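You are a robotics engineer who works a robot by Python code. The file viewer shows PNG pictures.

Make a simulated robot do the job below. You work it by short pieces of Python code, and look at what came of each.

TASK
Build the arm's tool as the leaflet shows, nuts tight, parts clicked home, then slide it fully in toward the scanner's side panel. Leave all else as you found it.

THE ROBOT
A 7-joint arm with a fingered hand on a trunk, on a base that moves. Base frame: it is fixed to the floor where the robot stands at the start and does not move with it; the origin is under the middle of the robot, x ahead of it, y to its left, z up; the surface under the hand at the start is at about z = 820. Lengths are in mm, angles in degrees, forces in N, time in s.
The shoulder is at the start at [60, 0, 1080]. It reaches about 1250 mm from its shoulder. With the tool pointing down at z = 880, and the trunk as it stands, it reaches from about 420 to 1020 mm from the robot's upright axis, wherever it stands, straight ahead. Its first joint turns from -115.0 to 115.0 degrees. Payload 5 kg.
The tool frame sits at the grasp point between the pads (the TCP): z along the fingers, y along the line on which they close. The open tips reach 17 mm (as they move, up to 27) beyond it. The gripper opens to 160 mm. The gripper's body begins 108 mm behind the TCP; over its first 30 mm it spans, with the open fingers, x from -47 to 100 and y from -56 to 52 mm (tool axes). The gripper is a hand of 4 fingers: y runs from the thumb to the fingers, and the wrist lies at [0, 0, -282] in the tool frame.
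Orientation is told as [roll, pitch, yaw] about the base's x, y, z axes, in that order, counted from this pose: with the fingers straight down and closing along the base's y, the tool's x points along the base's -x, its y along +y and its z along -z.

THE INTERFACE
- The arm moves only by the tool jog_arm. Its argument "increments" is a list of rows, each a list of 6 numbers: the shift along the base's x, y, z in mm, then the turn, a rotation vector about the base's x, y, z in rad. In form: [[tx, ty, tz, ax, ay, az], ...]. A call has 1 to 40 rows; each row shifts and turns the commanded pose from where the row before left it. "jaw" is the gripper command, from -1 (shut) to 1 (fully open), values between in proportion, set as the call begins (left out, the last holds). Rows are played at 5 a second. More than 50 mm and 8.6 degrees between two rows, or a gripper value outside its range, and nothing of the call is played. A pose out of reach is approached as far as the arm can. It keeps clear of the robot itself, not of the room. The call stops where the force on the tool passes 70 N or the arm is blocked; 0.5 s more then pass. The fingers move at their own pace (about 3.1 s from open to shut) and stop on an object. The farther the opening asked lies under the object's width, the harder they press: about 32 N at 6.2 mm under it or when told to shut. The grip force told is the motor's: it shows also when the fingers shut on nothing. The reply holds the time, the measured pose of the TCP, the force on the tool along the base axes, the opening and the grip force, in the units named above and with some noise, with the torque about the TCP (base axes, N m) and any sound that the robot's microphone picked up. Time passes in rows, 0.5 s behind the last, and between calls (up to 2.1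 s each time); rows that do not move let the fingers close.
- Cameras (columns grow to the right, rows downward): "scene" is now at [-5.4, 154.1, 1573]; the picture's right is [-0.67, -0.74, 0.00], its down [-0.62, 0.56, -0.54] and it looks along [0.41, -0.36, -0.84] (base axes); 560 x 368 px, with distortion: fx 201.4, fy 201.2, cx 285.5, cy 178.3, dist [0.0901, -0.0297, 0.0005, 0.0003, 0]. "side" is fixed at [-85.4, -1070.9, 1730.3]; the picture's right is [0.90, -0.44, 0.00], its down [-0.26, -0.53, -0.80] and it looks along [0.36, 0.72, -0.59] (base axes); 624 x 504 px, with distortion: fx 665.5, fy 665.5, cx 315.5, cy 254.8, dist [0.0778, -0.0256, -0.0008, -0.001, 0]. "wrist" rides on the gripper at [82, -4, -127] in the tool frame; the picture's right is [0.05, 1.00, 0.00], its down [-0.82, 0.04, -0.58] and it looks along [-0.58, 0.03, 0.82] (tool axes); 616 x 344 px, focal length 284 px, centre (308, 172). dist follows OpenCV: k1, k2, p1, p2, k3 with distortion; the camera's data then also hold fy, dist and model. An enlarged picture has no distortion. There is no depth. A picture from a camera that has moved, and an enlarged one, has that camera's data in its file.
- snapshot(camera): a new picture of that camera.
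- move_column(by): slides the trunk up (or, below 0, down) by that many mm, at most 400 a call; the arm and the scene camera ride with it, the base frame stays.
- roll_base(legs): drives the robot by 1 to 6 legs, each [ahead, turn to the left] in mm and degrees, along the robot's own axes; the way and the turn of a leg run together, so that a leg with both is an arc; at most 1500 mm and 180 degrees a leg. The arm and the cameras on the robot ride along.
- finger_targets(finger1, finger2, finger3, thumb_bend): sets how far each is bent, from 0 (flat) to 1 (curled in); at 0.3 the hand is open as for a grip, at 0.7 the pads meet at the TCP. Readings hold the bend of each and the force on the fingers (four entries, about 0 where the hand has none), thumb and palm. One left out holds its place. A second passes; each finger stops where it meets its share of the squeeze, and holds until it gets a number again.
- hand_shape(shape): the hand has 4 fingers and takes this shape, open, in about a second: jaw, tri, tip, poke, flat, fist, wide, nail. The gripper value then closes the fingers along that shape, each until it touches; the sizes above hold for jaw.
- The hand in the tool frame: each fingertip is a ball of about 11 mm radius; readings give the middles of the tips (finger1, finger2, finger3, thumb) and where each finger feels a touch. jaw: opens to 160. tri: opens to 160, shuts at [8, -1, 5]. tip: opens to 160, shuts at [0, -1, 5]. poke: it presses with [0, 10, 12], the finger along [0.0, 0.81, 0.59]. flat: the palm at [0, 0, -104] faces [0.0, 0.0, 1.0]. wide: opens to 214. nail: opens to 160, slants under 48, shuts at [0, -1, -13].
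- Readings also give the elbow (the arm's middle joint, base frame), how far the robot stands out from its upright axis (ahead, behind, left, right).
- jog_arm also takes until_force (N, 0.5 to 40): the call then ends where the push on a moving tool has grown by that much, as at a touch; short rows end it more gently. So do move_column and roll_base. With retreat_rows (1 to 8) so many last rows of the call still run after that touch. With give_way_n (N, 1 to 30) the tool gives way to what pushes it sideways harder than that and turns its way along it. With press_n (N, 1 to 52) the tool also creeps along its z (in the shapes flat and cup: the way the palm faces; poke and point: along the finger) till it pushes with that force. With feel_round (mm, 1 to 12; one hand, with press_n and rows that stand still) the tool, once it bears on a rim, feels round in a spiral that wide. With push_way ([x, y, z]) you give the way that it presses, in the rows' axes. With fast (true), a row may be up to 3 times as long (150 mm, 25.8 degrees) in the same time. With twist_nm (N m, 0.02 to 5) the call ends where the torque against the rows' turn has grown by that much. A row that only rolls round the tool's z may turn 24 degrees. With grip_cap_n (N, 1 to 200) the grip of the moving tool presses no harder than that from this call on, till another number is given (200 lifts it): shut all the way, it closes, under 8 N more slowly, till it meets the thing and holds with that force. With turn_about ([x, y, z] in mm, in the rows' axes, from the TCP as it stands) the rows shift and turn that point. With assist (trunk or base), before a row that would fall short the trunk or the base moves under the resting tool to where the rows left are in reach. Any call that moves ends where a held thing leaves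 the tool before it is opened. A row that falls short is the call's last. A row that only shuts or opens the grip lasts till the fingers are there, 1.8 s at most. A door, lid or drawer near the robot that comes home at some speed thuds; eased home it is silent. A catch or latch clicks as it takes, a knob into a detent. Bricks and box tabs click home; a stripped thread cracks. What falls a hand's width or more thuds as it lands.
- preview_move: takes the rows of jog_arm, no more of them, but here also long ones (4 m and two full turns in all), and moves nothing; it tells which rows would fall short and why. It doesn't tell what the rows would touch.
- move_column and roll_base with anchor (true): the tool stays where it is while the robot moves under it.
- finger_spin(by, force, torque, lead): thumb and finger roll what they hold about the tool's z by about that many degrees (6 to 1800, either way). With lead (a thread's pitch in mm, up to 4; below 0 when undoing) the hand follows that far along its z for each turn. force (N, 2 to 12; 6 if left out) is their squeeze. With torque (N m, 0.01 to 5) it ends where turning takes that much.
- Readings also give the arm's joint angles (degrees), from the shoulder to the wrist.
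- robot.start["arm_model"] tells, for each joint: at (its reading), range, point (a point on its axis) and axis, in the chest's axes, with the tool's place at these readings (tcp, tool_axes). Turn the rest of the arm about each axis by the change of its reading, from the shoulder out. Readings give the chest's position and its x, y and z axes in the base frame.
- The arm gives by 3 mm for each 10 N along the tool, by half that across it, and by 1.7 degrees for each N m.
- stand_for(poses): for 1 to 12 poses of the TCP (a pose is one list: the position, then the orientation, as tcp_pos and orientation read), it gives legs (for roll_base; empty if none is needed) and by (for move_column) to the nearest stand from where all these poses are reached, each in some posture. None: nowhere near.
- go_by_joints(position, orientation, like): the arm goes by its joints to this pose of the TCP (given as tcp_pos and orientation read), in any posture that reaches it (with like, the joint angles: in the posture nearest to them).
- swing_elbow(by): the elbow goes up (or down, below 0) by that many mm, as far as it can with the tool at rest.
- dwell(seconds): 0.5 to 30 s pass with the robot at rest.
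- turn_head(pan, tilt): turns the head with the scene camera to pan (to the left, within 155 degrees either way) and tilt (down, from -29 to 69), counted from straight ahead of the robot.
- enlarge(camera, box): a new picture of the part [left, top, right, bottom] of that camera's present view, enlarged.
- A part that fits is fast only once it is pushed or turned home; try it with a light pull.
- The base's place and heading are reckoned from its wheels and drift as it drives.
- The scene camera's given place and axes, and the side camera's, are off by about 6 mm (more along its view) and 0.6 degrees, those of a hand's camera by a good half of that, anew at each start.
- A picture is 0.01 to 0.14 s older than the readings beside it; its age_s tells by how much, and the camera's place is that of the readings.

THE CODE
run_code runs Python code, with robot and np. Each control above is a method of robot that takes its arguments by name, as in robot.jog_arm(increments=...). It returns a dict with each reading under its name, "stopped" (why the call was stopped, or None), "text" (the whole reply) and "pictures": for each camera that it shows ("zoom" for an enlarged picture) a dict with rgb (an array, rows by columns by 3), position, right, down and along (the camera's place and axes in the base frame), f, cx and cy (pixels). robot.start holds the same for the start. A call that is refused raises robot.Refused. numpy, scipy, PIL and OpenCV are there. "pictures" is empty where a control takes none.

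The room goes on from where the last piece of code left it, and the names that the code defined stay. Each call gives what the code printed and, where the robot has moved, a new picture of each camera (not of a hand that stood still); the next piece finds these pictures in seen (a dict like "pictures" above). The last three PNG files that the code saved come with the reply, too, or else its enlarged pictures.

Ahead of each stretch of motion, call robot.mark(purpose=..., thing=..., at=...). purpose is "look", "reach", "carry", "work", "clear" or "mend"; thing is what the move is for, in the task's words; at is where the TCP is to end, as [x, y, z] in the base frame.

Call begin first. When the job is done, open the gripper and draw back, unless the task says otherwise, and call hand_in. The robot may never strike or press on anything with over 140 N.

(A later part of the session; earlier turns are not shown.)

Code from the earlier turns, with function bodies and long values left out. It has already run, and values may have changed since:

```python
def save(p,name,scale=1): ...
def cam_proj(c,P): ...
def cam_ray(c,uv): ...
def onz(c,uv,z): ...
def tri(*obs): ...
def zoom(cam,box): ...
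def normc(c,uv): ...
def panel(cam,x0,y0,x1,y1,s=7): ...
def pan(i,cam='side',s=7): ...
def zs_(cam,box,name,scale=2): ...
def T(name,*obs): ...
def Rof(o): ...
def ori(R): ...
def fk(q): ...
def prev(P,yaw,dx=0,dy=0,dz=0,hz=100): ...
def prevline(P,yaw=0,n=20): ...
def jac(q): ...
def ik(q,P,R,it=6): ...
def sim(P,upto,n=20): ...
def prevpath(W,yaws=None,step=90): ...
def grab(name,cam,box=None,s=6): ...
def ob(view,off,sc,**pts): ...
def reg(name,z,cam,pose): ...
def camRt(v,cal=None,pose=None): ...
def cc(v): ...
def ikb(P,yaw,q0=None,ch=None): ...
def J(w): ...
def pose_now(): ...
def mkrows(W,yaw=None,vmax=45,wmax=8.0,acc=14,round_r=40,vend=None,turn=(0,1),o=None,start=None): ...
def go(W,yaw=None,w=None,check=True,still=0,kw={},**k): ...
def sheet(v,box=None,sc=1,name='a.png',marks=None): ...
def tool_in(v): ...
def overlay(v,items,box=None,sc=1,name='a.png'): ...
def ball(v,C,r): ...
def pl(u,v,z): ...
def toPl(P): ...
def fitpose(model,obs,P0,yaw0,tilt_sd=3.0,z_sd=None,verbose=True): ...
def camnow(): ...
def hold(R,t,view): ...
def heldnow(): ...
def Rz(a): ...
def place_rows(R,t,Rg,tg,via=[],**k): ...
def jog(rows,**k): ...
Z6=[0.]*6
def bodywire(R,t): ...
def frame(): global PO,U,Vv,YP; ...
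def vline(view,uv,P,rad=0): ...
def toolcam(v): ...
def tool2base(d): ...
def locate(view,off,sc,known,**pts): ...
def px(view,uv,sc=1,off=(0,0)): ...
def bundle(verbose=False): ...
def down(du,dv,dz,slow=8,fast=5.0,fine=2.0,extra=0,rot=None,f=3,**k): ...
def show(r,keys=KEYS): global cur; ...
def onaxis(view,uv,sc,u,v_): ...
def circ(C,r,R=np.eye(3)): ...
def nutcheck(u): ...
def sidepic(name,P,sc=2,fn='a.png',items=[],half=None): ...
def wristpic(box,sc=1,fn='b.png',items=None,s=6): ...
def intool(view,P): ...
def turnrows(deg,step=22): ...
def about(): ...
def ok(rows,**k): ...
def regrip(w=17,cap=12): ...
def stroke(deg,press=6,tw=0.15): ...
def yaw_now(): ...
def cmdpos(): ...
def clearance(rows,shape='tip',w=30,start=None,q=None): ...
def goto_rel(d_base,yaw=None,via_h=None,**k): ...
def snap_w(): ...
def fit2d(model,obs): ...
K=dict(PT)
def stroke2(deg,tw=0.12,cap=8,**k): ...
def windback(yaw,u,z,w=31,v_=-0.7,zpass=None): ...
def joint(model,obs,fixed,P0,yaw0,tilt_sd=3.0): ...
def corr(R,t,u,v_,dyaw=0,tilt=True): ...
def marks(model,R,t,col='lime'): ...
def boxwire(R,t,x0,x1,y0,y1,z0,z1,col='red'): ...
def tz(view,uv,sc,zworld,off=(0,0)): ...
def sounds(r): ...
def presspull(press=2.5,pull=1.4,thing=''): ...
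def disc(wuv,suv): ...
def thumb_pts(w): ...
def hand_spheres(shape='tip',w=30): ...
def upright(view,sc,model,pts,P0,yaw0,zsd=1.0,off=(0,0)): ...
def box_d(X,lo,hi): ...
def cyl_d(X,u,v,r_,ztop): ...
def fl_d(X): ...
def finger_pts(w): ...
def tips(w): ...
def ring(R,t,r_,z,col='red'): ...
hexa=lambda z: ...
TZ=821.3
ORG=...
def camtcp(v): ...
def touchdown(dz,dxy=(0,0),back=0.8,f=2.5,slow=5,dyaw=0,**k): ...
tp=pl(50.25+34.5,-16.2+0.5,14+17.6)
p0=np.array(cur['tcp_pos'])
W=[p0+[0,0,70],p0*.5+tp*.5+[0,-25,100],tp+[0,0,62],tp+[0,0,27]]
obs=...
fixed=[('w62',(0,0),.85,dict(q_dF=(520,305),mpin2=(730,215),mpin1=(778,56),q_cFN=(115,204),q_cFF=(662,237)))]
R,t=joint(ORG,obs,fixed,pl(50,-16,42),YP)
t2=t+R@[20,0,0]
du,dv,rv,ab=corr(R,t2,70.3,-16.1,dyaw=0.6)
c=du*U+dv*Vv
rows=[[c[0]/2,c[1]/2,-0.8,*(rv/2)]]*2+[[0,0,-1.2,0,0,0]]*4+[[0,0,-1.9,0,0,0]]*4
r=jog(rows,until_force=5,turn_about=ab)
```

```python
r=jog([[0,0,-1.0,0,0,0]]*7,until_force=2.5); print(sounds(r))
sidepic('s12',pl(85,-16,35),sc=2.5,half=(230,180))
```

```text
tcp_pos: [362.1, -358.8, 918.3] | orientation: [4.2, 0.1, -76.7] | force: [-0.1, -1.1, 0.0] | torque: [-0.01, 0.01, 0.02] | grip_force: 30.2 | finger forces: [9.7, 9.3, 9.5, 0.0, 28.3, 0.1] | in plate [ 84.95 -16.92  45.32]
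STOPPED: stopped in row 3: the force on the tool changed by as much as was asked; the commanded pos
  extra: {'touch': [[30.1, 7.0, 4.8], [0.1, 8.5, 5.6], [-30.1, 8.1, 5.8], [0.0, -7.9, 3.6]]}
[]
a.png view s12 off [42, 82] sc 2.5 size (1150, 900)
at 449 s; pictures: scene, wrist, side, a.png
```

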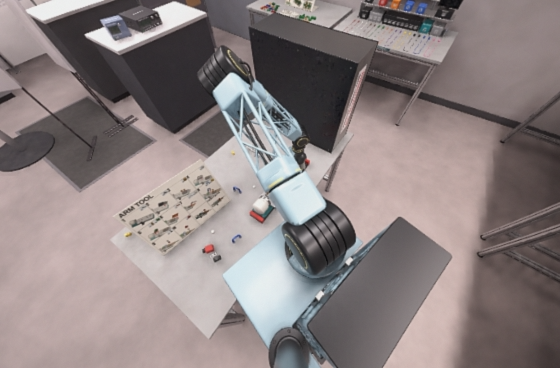

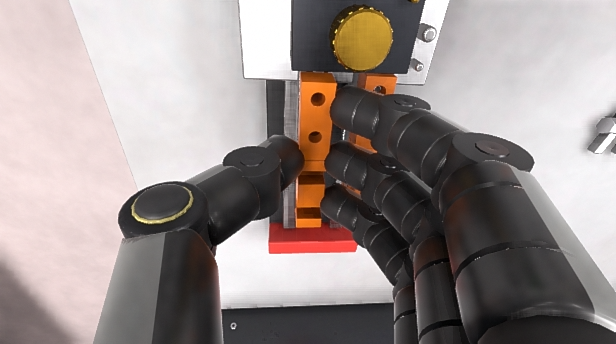

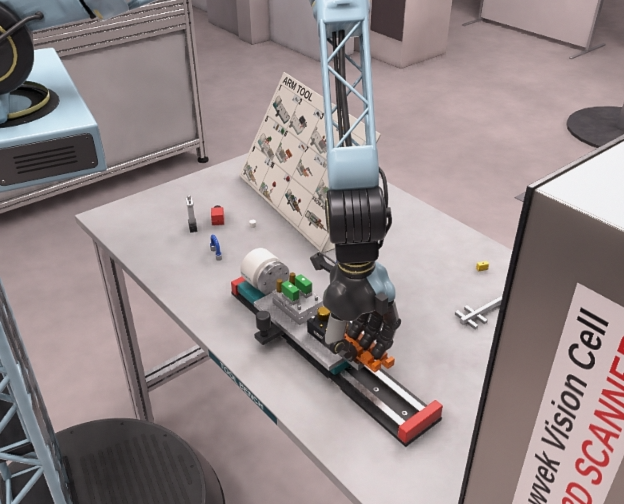

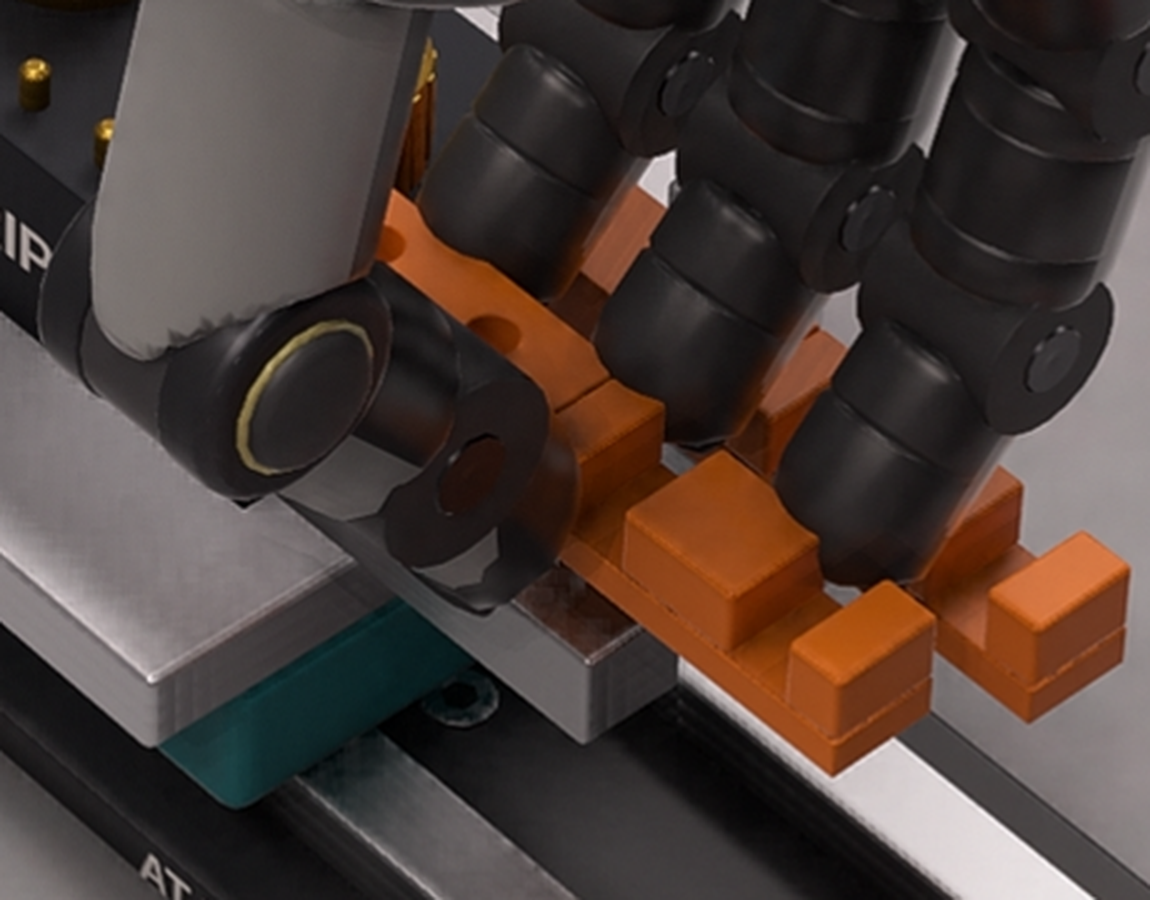

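```python
robot.mark(purpose='carry',thing='second orange finger',at=[float(x) for x in np.array(cur['tcp_pos'])-1.3*Vv+[0,0,1.6]])
r=jog([[*(-1.3*Vv[:2]),1.6,0,0,0],Z6,Z6],jaw=J(19)); print(sounds(r),r['gripper_width'])
n=wristpic([270,20,440,240],sc=0.85)
sidepic('s12',pl(85,-16,35),sc=2.5,half=(230,180))
```

```text
tcp_pos: [360.8, -357.9, 920.1] | orientation: [4.2, 0.1, -76.7] | force: [0.8, -0.9, -0.5] | torque: [0.0, -0.03, 0.02] | grip_force: 0.2 | finger forces: [0.2, 0.0, 0.0, 0.0, 0.1, 0.0] | in plate [ 83.78 -17.99  47.12]
  extra: {'mean force': [1.05, -0.53, -0.54]}
[] 20.2
b.png view w64 off [0, 0] sc 0.85 size (867, 1122)
a.png view s12 off [42, 82] sc 2.5 size (1150, 900)
at 450 s; pictures: scene, wrist, side, b.png, a.png
```

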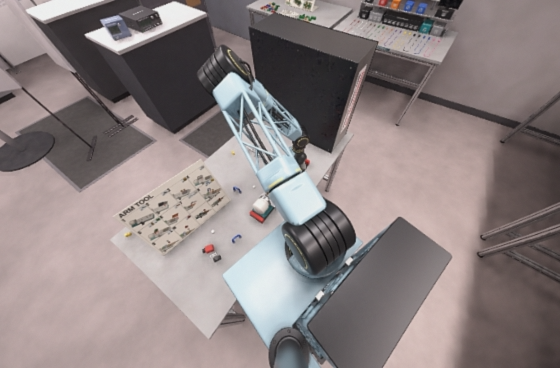

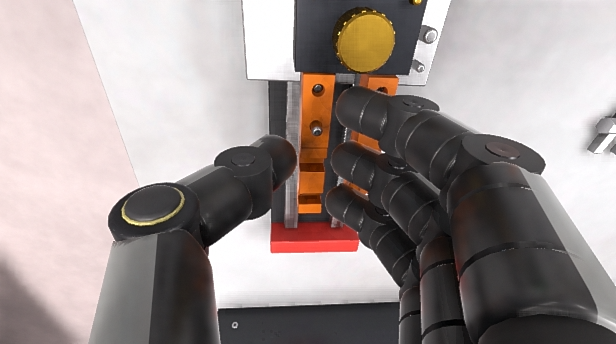

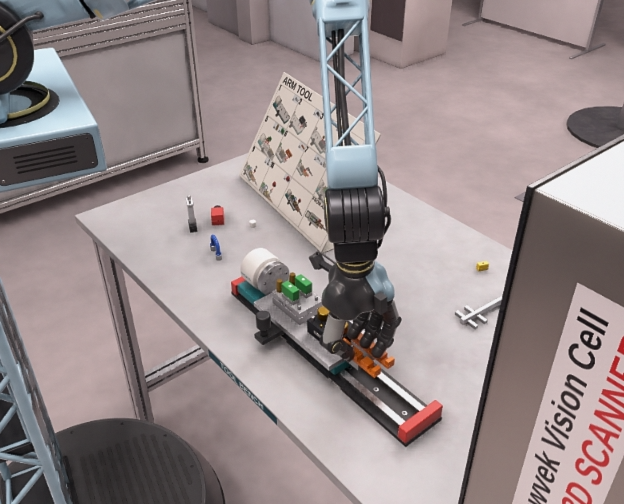

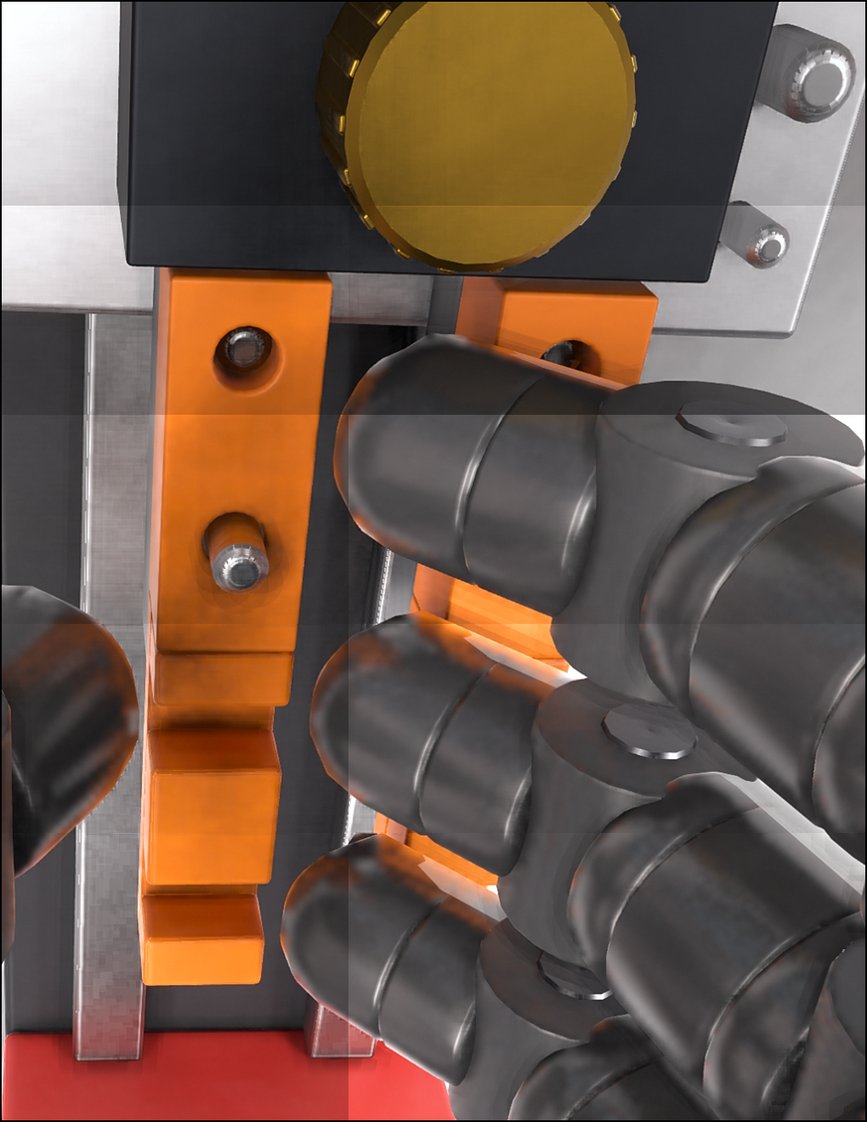

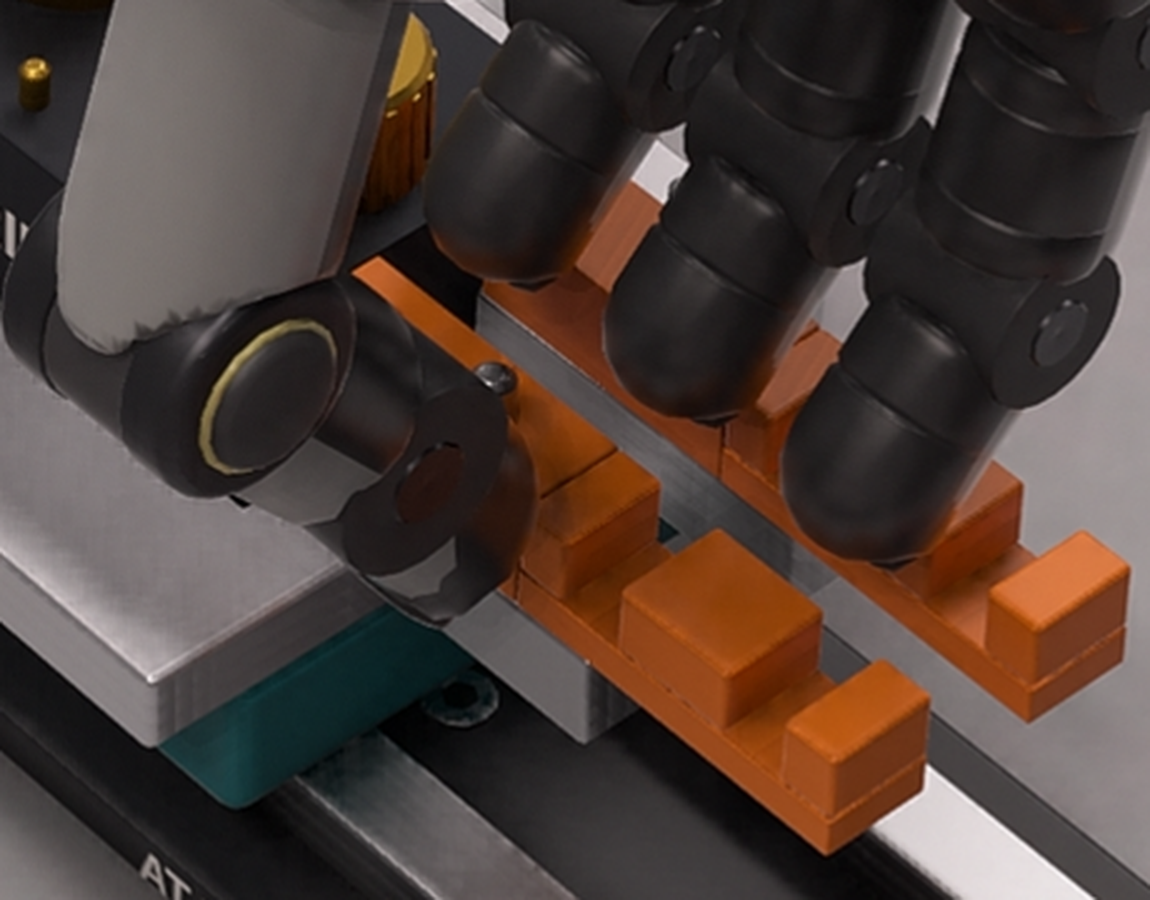

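```python
sidepic('s14',np.array([690,-292,830]),sc=3,half=(190,150),fn='a.png')
H=9
pts=dict(b1a=((78,212),0),b1b=((127,201),0),t1a=((75,262),H),t1b=((127,248),H),b2a=((254,163),0),b2b=((307,151),0),t2a=((251,216),H),t2b=((308,201),H),
 f1a=((246,433),H),f1b=((292,424),H),f2a=((403,402),H),f2b=((450,392),H),ruby=((1183,106),7))
P={k:onz(*px('w44',uv,1.05),TZ-1+z) for k,(uv,z) in pts.items()}
o=(P['t1a']+P['t1b']+P['f1a']+P['f1b'])/4; b=P['t1a']+P['t1b']+P['t2a']+P['t2b']-P['f1a']-P['f1b']-P['f2a']-P['f2b']; b/=np.linalg.norm(b); a=np.cross(b,[0,0,1])
print(o,np.degrees(np.arctan2(a[1],a[0])))
for k,p in P.items(): print(k,np.round([(p-o)@a,(p-o)@b],1))
v=grab('c3','scene',[215,130,300,185]); v['pose']=None; sheet('c3',sc=2,name='b.png')
```

```text
a.png view s14 off [75, 109] sc 3 size (1140, 900)
[ 646.79 -310.27  829.3 ] 9.066304719891294
b1a [-4.7 27.1]
b1b [ 2.9 26.6]
t1a [-4.2 27.7]
t1b [ 4.1 27.9]
b2a [22.9 27.3]
b2b [30.5 26.8]
t2a [22.8 27.8]
t2b [31.1 27.9]
f1a [ -4.  -27.7]
f1b [  4.1 -27.9]
f2a [ 23.  -28.1]
f2b [ 30.8 -28. ]
ruby [133.9   0.2]
b.png view c3 off [0, 0] sc 2 size (1010, 656)
at 450 s; pictures: a.png, b.png
```

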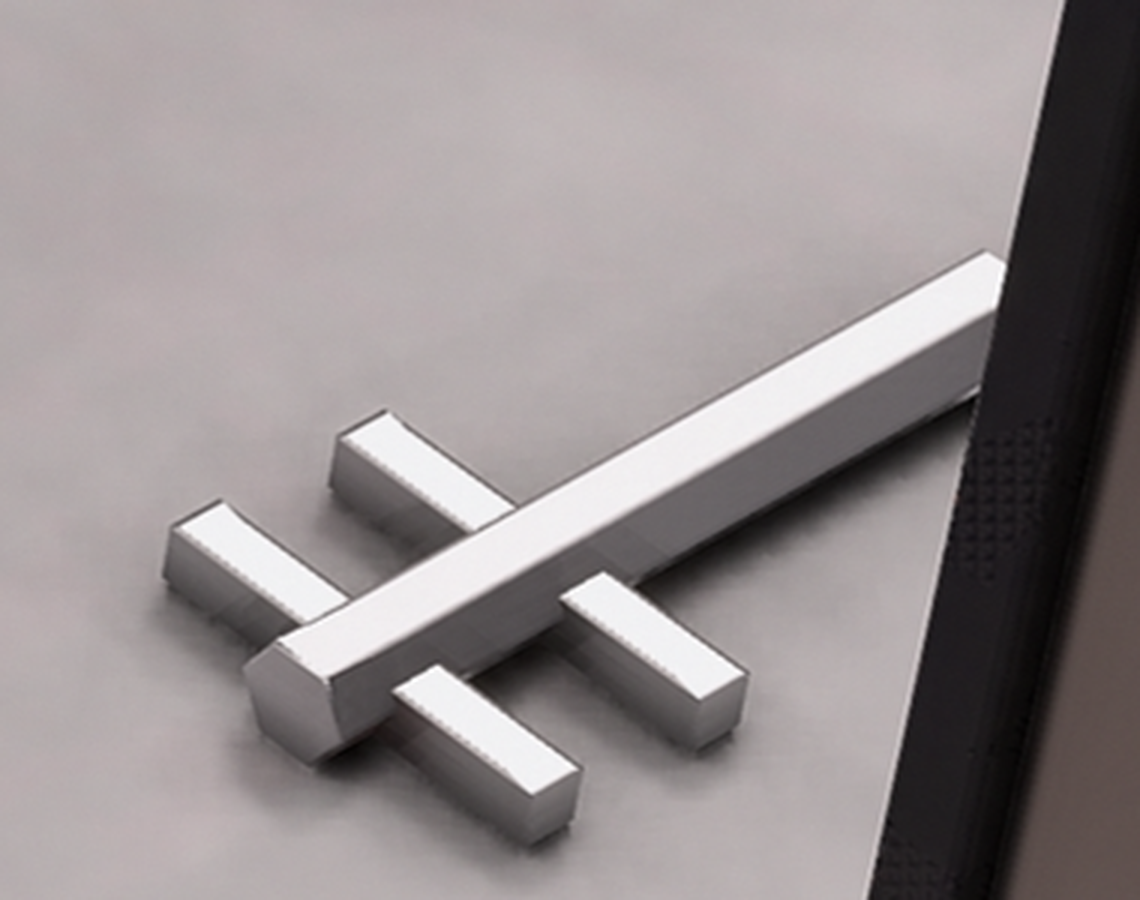

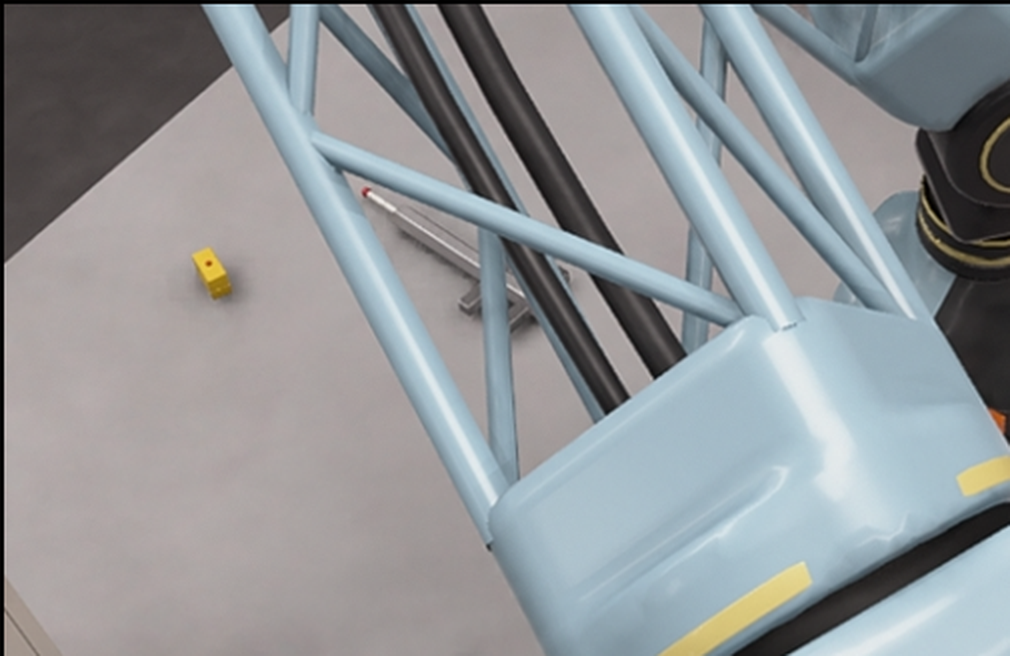

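```python
PRB={'t1a':(-4,28,9),'t1b':(4,28,9),'t2a':(23,28,9),'t2b':(31,28,9),'f1a':(-4,-28,9),'f1b':(4,-28,9),'f2a':(23,-28,9),'f2b':(31,-28,9),'ruby':(133.9,0,7)}
yo=9.1; P0=np.array([648,-309,TZ]); tg=P0+Rz(yo)@[55,0,2]
p0=np.array(cur['tcp_pos']); W=[p0+[0,0,45],p0*.4+tg*.6+[0,0,85],tg+[0,0,60]]
rows=mkrows(W,yo,o=[0,0],turn=(0.12,0.9),round_r=35); c=clearance(rows,'jaw',w=20)
robot.mark(purpose='reach',thing='probe',at=[float(x) for x in tg])
if c>25:
    go(W,yo,o=[0,0],turn=(0.12,0.9),round_r=35); print(cur['joint angles'])
    r=show(robot.hand_shape(shape='nail')); print(r['fingertips'])
    n=wristpic([250,0,370,210],sc=0.9)
    sidepic('s12',pl(90,0,25),sc=2.5,half=(230,180))
```

```text
clear {} q end [   2.   83.  -40.   63. -125.  -51.   32.]
tcp_pos: [704.0, -301.3, 882.4] | orientation: [0.1, 0.2, 9.3] | force: [-0.1, -0.2, 0.4] | torque: [0.0, -0.03, 0.03] | grip_force: 0.0 | finger forces: [0.1, 0.0, 0.0, 0.0, 0.0, 0.0] | in plate [106.04 329.14   9.42]
[1.4, 84.1, -40.8, 62.1, -124.4, -52.0, 32.1]
tcp_pos: [703.9, -301.4, 882.8] | orientation: [0.2, 0.1, 9.2] | force: [0.6, 0.2, 0.1] | torque: [-0.01, 0.02, -0.01] | grip_force: 0.0 | finger forces: [0.0, 0.0, 0.0, 0.0, 0.0, 0.0] | in plate [106.11 329.02   9.82]
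[[30.2, 116.0, -7.0], [-0.1, 88.8, 6.5], [-29.9, 114.0, -5.9], [1.0, -88.3, 5.9]]
b.png view w65 off [0, 0] sc 0.9 size (648, 1134)
a.png view s12 off [38, 85] sc 2.5 size (1150, 900)
at 455 s; pictures: scene, wrist, side, b.png, a.png
```

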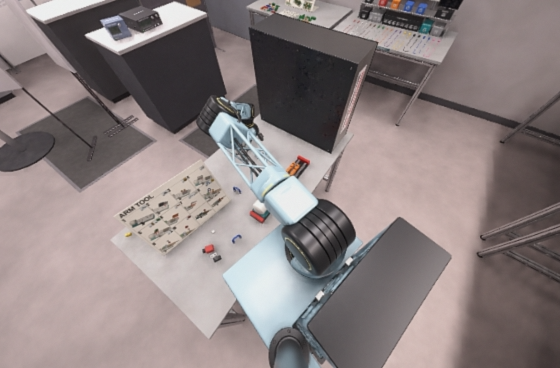

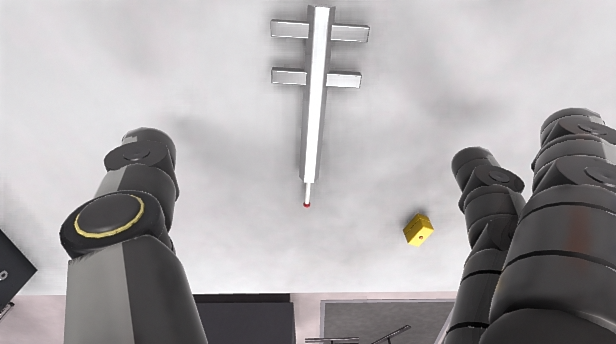

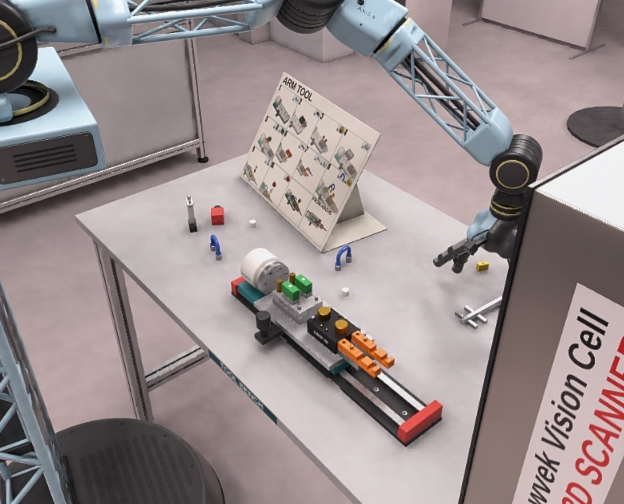

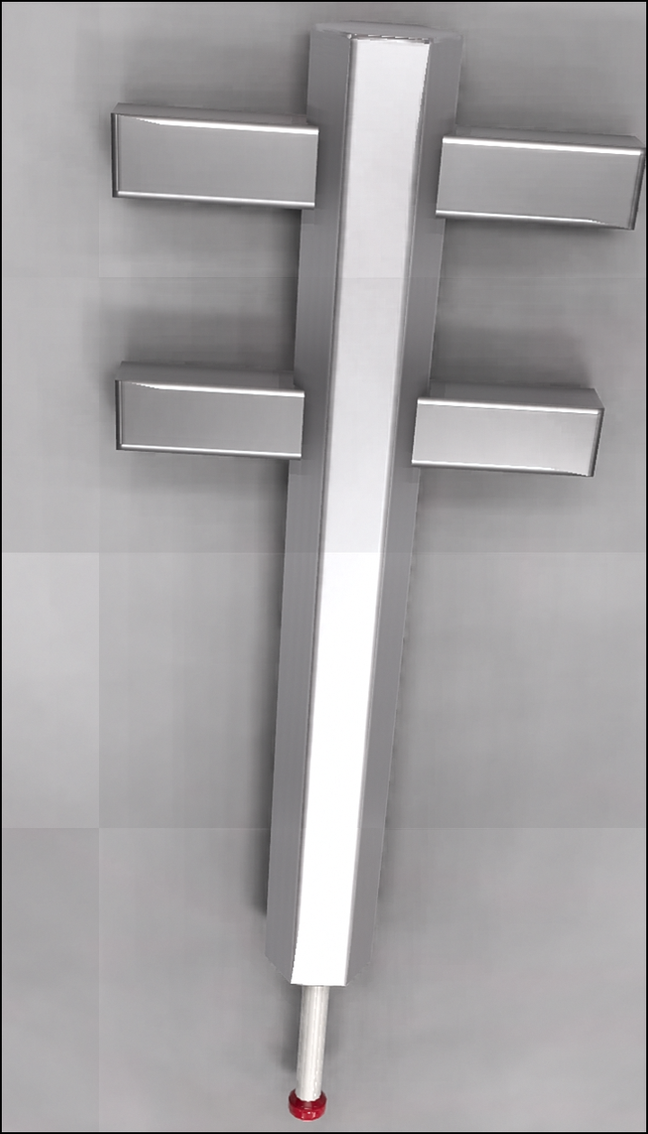

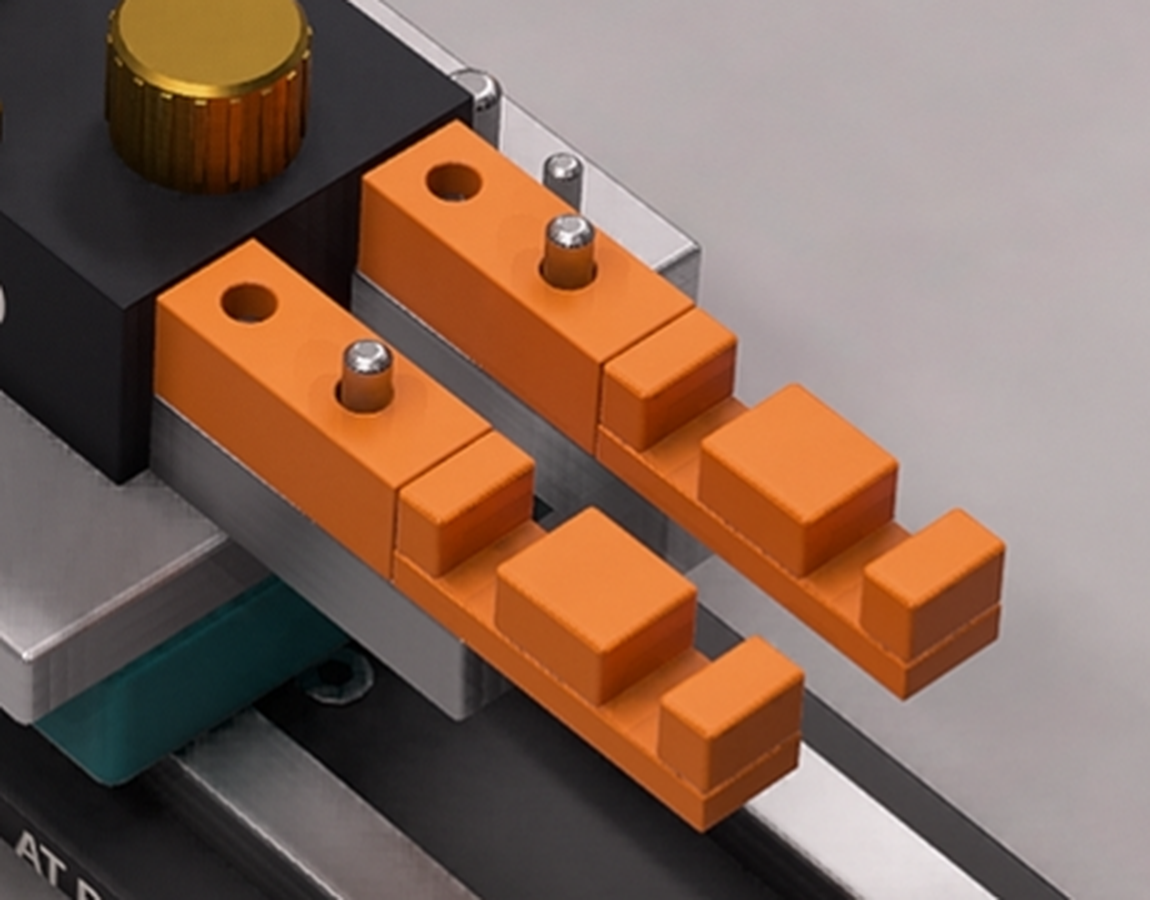

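```python
dN=dict(h1=(249,302),tRN=(157,298),tRF=(255,238),jN=(399,489),jF=(494,432),s1aN=(441,521),s1aF=(536,463),s1bN=(497,565),s1bF=(594,506),s2aN=(602,651),s2aF=(698,590),s2bN=(660,696),s2bF=(756,636),tFN=(709,740),tFF=(805,676),bFN=(703,832),bFF=(798,768))
dF=dict(h1=(454,181),tRN=(362,177),tRF=(458,120),jN=(604,364),jF=(695,307),s1aN=(644,396),s1aF=(738,339),s1bN=(700,440),s1bF=(795,382),s2aN=(806,522),s2aF=(900,464),s2bN=(863,568),s2bF=(959,508),tFN=(911,607),tFF=(1007,546),bFN=(905,700),bFF=(999,638))
TZ=873+13.7
for nm,d,v0 in (('oN',dN,-16),('oF',dF,16)):
    x=upright('s12',2.5,ORG,d,pl(50,v0,14),YP,zsd=0.1,off=(38,85)); print(nm,toPl(x[:3]),x[3]-YP)
    for k in ORG: K[nm+k]=x[:3]+Rz(x[3])@ORG[k]
    print({k:toPl(K[nm+k]).round(1).tolist() for k in ('s1aN','s1bN','s2aN','s2bN','s1aF','s2bF','tFN','tFF')})
TZ=821.3
x=upright('w65',.9,PRB,dict(t1a=(646,148),t1b=(634,229),t2a=(604,406),t2b=(594,476),f1a=(111,114),f1b=(112,197),f2a=(116,379),f2b=(116,450),ruby=(307,1105)),P0,yo)
for k,uv,z in (('rN',(351,38),14),('rF',(431,43),14),('fN',(291,984),14),('fF',(346,985),14),('cN',(309,31),7),('cF',(463,40),7),('mN',(287,500),7),('mF',(418,500),7),('barN',(318,128),9),('barF',(442,136),9)):
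    print(k,(Rz(-x[3])@(onz(*px('w65',uv,.9),x[2]+z)-x[:3])).round(1))
xp=x.copy(); print(camtcp('w65'))
```

```text
pose [ 354.84 -324.58  886.7   -76.5 ] res [-0.0, -0.0, -1.0, -1.0, -1.0, -1.0, -1.0, 0.0, 1.0, -2.0, 0.0, 2.0, 2.0, -0.0, -1.0, 1.0, 0.0, -1.0, 0.0, 1.0, 2.0, -0.0, -1.0, 1.0, 1.0, -1.0, -1.0, -1.0, 1.0, -2.0, -2.0, 2.0, 0.0, 1.0]
oN [ 49.98 -16.28  13.72] 0.470219377672322
{'s1aN': [92.0, -23.9, 29.7], 's1bN': [101.0, -23.9, 29.7], 's2aN': [119.0, -23.7, 29.7], 's2bN': [128.0, -23.6, 29.7], 's1aF': [91.9, -7.9, 29.7], 's2bF': [127.9, -7.6, 29.7], 'tFN': [136.0, -23.6, 29.7], 'tFF': [135.9, -7.6, 29.7]}
pose [ 386.95 -317.35  886.7   -76.83] res [-1.0, 0.0, -1.0, -1.0, -1.0, -1.0, -1.0, 0.0, 1.0, -1.0, 1.0, 1.0, 2.0, -0.0, -0.0, 0.0, 1.0, -1.0, 0.0, 1.0, 2.0, -0.0, -1.0, 0.0, 0.0, -1.0, -0.0, -0.0, 1.0, -1.0, -2.0, 2.0, -0.0, 1.0]
oF [50.17 16.63 13.72] 0.13460780563133312
{'s1aN': [92.2, 8.7, 29.7], 's1bN': [101.2, 8.8, 29.7], 's2aN': [119.2, 8.8, 29.7], 's2bN': [128.2, 8.8, 29.7], 's1aF': [92.2, 24.7, 29.7], 's2bF': [128.2, 24.8, 29.7], 'tFN': [136.2, 8.8, 29.7], 'tFF': [136.2, 24.8, 29.7]}
pose [ 649.03 -308.89  821.13    9.17] res [1.0, -1.0, -1.0, 0.0, -0.0, 1.0, -2.0, -0.0, -0.0, -1.0, 0.0, 0.0, -1.0, 0.0, 1.0, -1.0, 1.0, 1.0]
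rN [-12.6  -3.8  14. ]
rF [-12.6   4.   14. ]
fN [104.6  -4.   14. ]
fF [104.4   3.8  14. ]
cN [-12.3  -7.9   7. ]
cF [-12.4   7.8   7. ]
mN [36.7 -7.9  7. ]
mF [35.8  7.9  7. ]
barN [-3.8 -6.5  9. ]
barF [-3.8  6.4  9. ]
[ 703.31 -301.05  882.84]
at 455 s; pictures: none, as the robot has not moved
```

```python
tc=camtcp('w65'); g=xp[:3]+Rz(xp[3])@[54,0,0]-Rof([0,0,xp[3]])@np.array([0,-1.0,0]); d=g-tc; print(d)
robot.mark(purpose='reach',thing='probe',at=[float(a) for a in np.array(cur['tcp_pos'])+[d[0],d[1],-58]])
rows=[[d[0]/4,d[1]/4,-3,0,0,0]]*4+[[0,0,-3,0,0,0]]*9+[[0,0,-2,0,0,0]]*13+[[0,0,0.3,0,0,0]]
r=jog(rows,until_force=2.5,retreat_rows=1,jaw=J(27)); print(r['fingertips'],r['gripper_width'])
n=wristpic([230,110,400,230],sc=1.1)
```

```text
[ -1.13   1.75 -61.71]
tcp_pos: [701.6, -298.3, 819.3] | orientation: [0.1, 0.1, 9.2] | force: [-1.3, -0.5, 1.1] | torque: [0.0, -0.01, 0.0] | grip_force: 0.1 | finger forces: [0.1, 0.1, 0.1, 0.0, 0.7, 0.0] | in plate [102.57 327.47 -53.68]
STOPPED: stopped in row 27: the force on the tool changed by as much as was asked; the commanded po
  extra: {'touch': [None, None, None, [-0.3, -25.9, -1.1]]}
[[30.2, 124.6, -15.4], [-0.2, 24.4, -12.1], [-29.6, 124.3, -14.6], [-0.4, -25.8, -13.8]] 28.5
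b.png view w66 off [0, 0] sc 1.1 size (1122, 792)
at 461 s; pictures: scene, wrist, side, b.png
```

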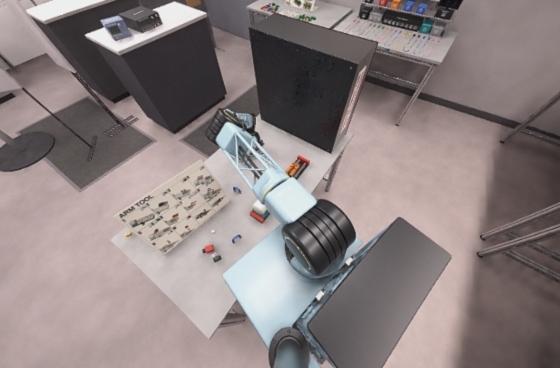

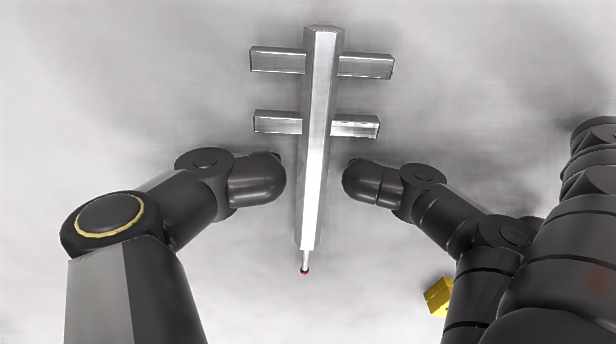

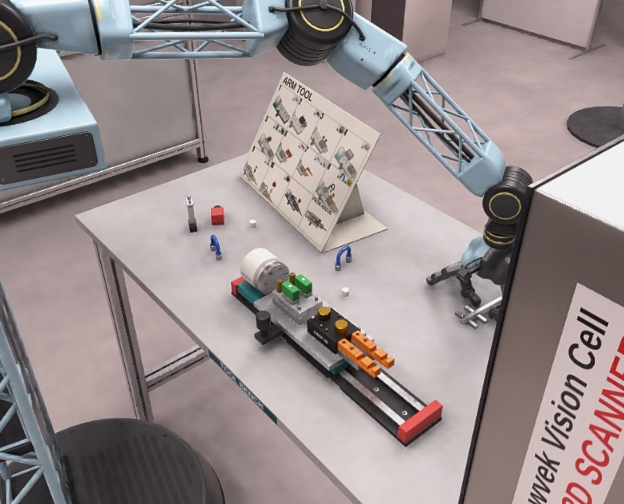

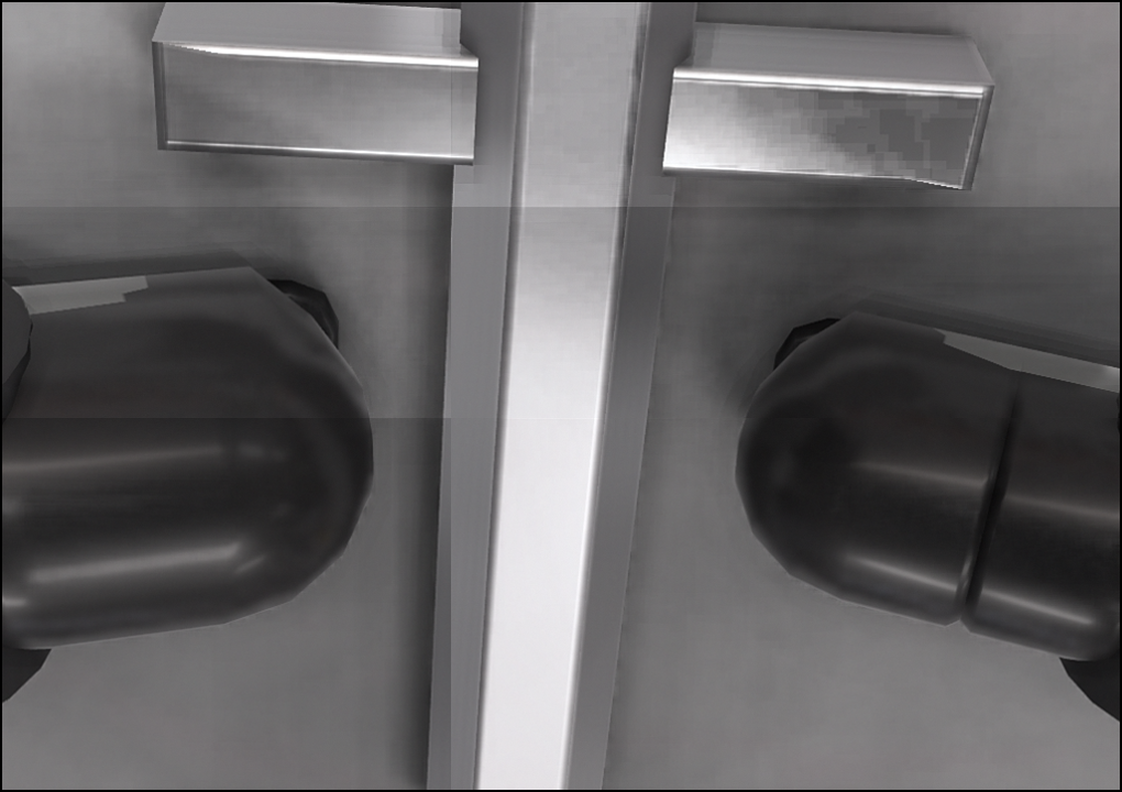

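```python
for uv in ((158,150),(969,191),(152,42),(995,83)): print(tz('w66',uv,1.1,camtcp('w66')[2]+1.1+9).round(1))
for uv in ((512,200),(624,200),(477,780),(567,780)): print(tz('w66',uv,1.1,camtcp('w66')[2]+1.1+14).round(1))
```

```text
[ 22.  -28.9  -9.9]
[21.9 27.6 -9.8]
[ 30.1 -28.8  -9.9]
[30.1 27.8 -9.8]
[ 22.2  -4.4 -14.8]
[ 22.6   3.1 -14.8]
[-33.4  -4.4 -14.9]
[-33.    3.2 -14.9]
at 461 s; pictures: none, as the robot has not moved
```

```python
robot.mark(purpose='reach',thing='probe',at=[float(a) for a in cur['tcp_pos']])
r=jog([Z6]*4,jaw=-1,grip_cap_n=5,press_n=3); print(r['fingertips'],r['gripper_width'])
r=jog([Z6]*2,grip_cap_n=18); print(r['fingertips'],r['gripper_width'])
r=show(robot.finger_targets(finger1=0,finger3=0)); print(r['fingertips'])
robot.mark(purpose='carry',thing='probe',at=[float(a) for a in pl(149.6,1,20)])
r=jog([[0,0,4,0,0,0],[0,0,8,0,0,0],[0,0,8,0,0,0]]); print(r['fingertips'])
n=wristpic([230,0,410,290],sc=0.65)
```

```text
tcp_pos: [702.0, -297.2, 820.1] | orientation: [0.7, -0.1, 9.4] | force: [-1.5, 2.0, 3.9] | torque: [0.48, 0.05, 0.05] | grip_force: 5.0 | finger forces: [2.2, 3.0, 2.3, 0.1, 3.3, 0.1] | in plate [101.59 328.11 -52.88]
  extra: {'mean force': [-0.06, 0.19, 2.9], 'touch': [[30.1, 117.0, 0.3], [-0.3, 5.6, -8.2], [-29.9, 116.9, 0.8], [0.5, -9.5, -8.9]]}
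[[29.7, 116.2, -8.3], [0.4, 12.4, -11.7], [-30.0, 117.5, -7.3], [0.0, -19.7, -13.6]] 9.2
tcp_pos: [701.1, -298.3, 820.2] | orientation: [1.0, 0.0, 9.3] | force: [0.8, -0.2, 5.2] | torque: [0.4, 0.11, 0.0] | grip_force: 4.6 | finger forces: [2.4, 4.6, 1.5, 0.0, 3.8, 0.1] | in plate [102.46 326.99 -52.78]
  extra: {'mean force': [-0.77, 1.36, 5.55], 'touch': [[30.2, 114.7, 2.0], [0.5, 4.8, -8.0], [-30.6, 114.8, 1.7], [-0.3, -9.4, -6.6]]}
[[30.4, 114.6, -7.3], [0.4, 12.4, -11.7], [-30.1, 115.3, -7.0], [0.6, -19.4, -13.9]] 8.2
tcp_pos: [702.9, -298.5, 819.5] | orientation: [0.2, -0.1, 9.3] | force: [0.6, 1.0, 5.1] | torque: [0.0, 0.0, -0.04] | grip_force: 5.2 | finger forces: [0.0, 6.3, 0.0, 0.0, 5.2, 0.0] | in plate [103.06 328.7  -53.48]
  extra: {'mean force': [-0.04, 0.23, 4.8], 'touch': [None, [0.4, 4.6, -6.8], None, [0.6, -8.8, -8.7]]}
[[29.2, 123.9, -16.2], [0.1, 12.6, -13.1], [-30.9, 124.9, -14.7], [0.6, -19.4, -13.9]]
tcp_pos: [701.2, -299.0, 837.6] | orientation: [0.2, 0.0, 9.3] | force: [0.7, 0.2, -0.7] | torque: [0.0, -0.01, -0.01] | grip_force: 2.6 | finger forces: [0.0, 3.0, 0.0, 0.0, 2.4, 0.0] | in plate [103.17 326.93 -35.38]
  extra: {'touch': [None, [3.3, 4.9, -4.5], None, [1.0, -8.0, -7.3]]}
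[[30.2, 123.5, -14.2], [-0.6, 11.3, -11.9], [-30.1, 125.2, -16.0], [0.2, -18.0, -13.5]]
b.png view w67 off [0, 0] sc 0.65 size (702, 1131)
at 465 s; pictures: scene, wrist, side, b.png
```

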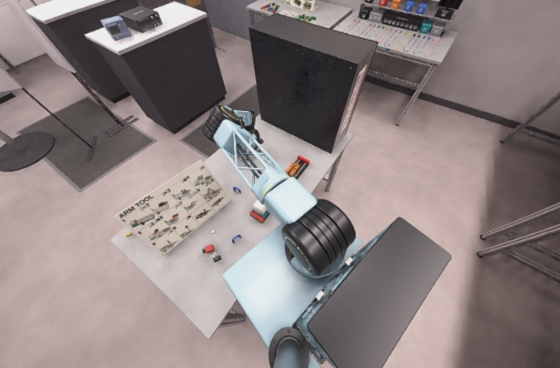

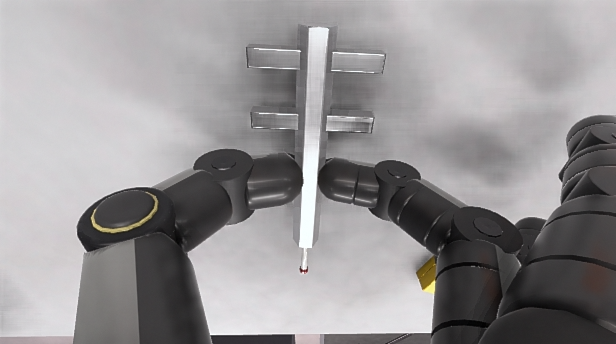

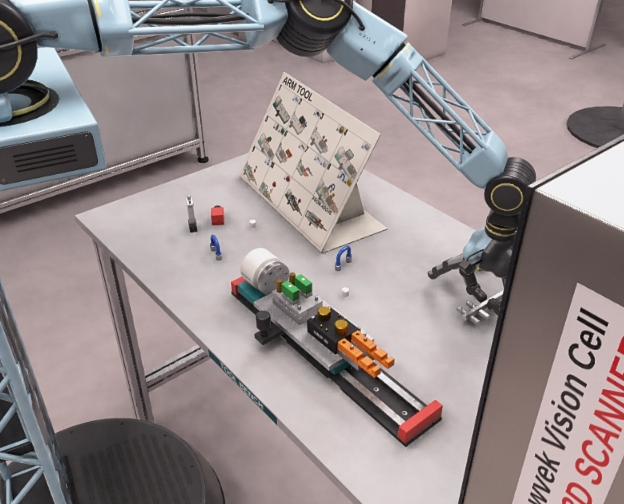

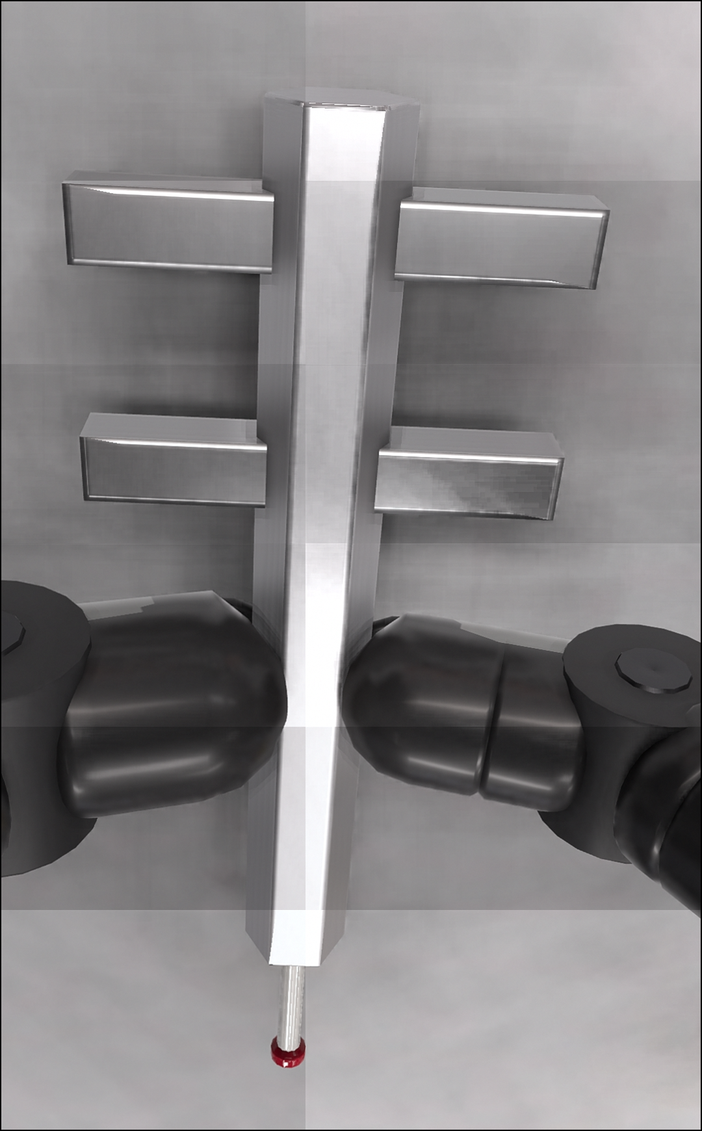

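```python
r=jog([[0,0,1.5,0,0,0]]*4,jaw=-1,grip_cap_n=12); print(r['fingertips'],r['gripper_width'])
n=wristpic([230,0,410,290],sc=0.65)
```

```text
tcp_pos: [702.2, -299.1, 844.2] | orientation: [0.1, 0.0, 9.3] | force: [-0.5, 0.0, -0.5] | torque: [-0.02, -0.03, 0.01] | grip_force: 12.1 | finger forces: [0.0, 9.3, 0.1, 0.0, 8.7, 0.0] | in plate [103.49 327.88 -28.78]
  extra: {'touch': [None, [3.3, 3.9, -3.9], None, [4.7, -7.7, -3.3]]}
[[29.5, 103.2, 0.5], [-0.6, 11.3, -11.9], [-30.1, 103.6, -1.2], [0.5, -16.8, -13.4]] 5.7
b.png view w68 off [0, 0] sc 0.65 size (702, 1131)
at 466 s; pictures: scene, wrist, side, b.png
```

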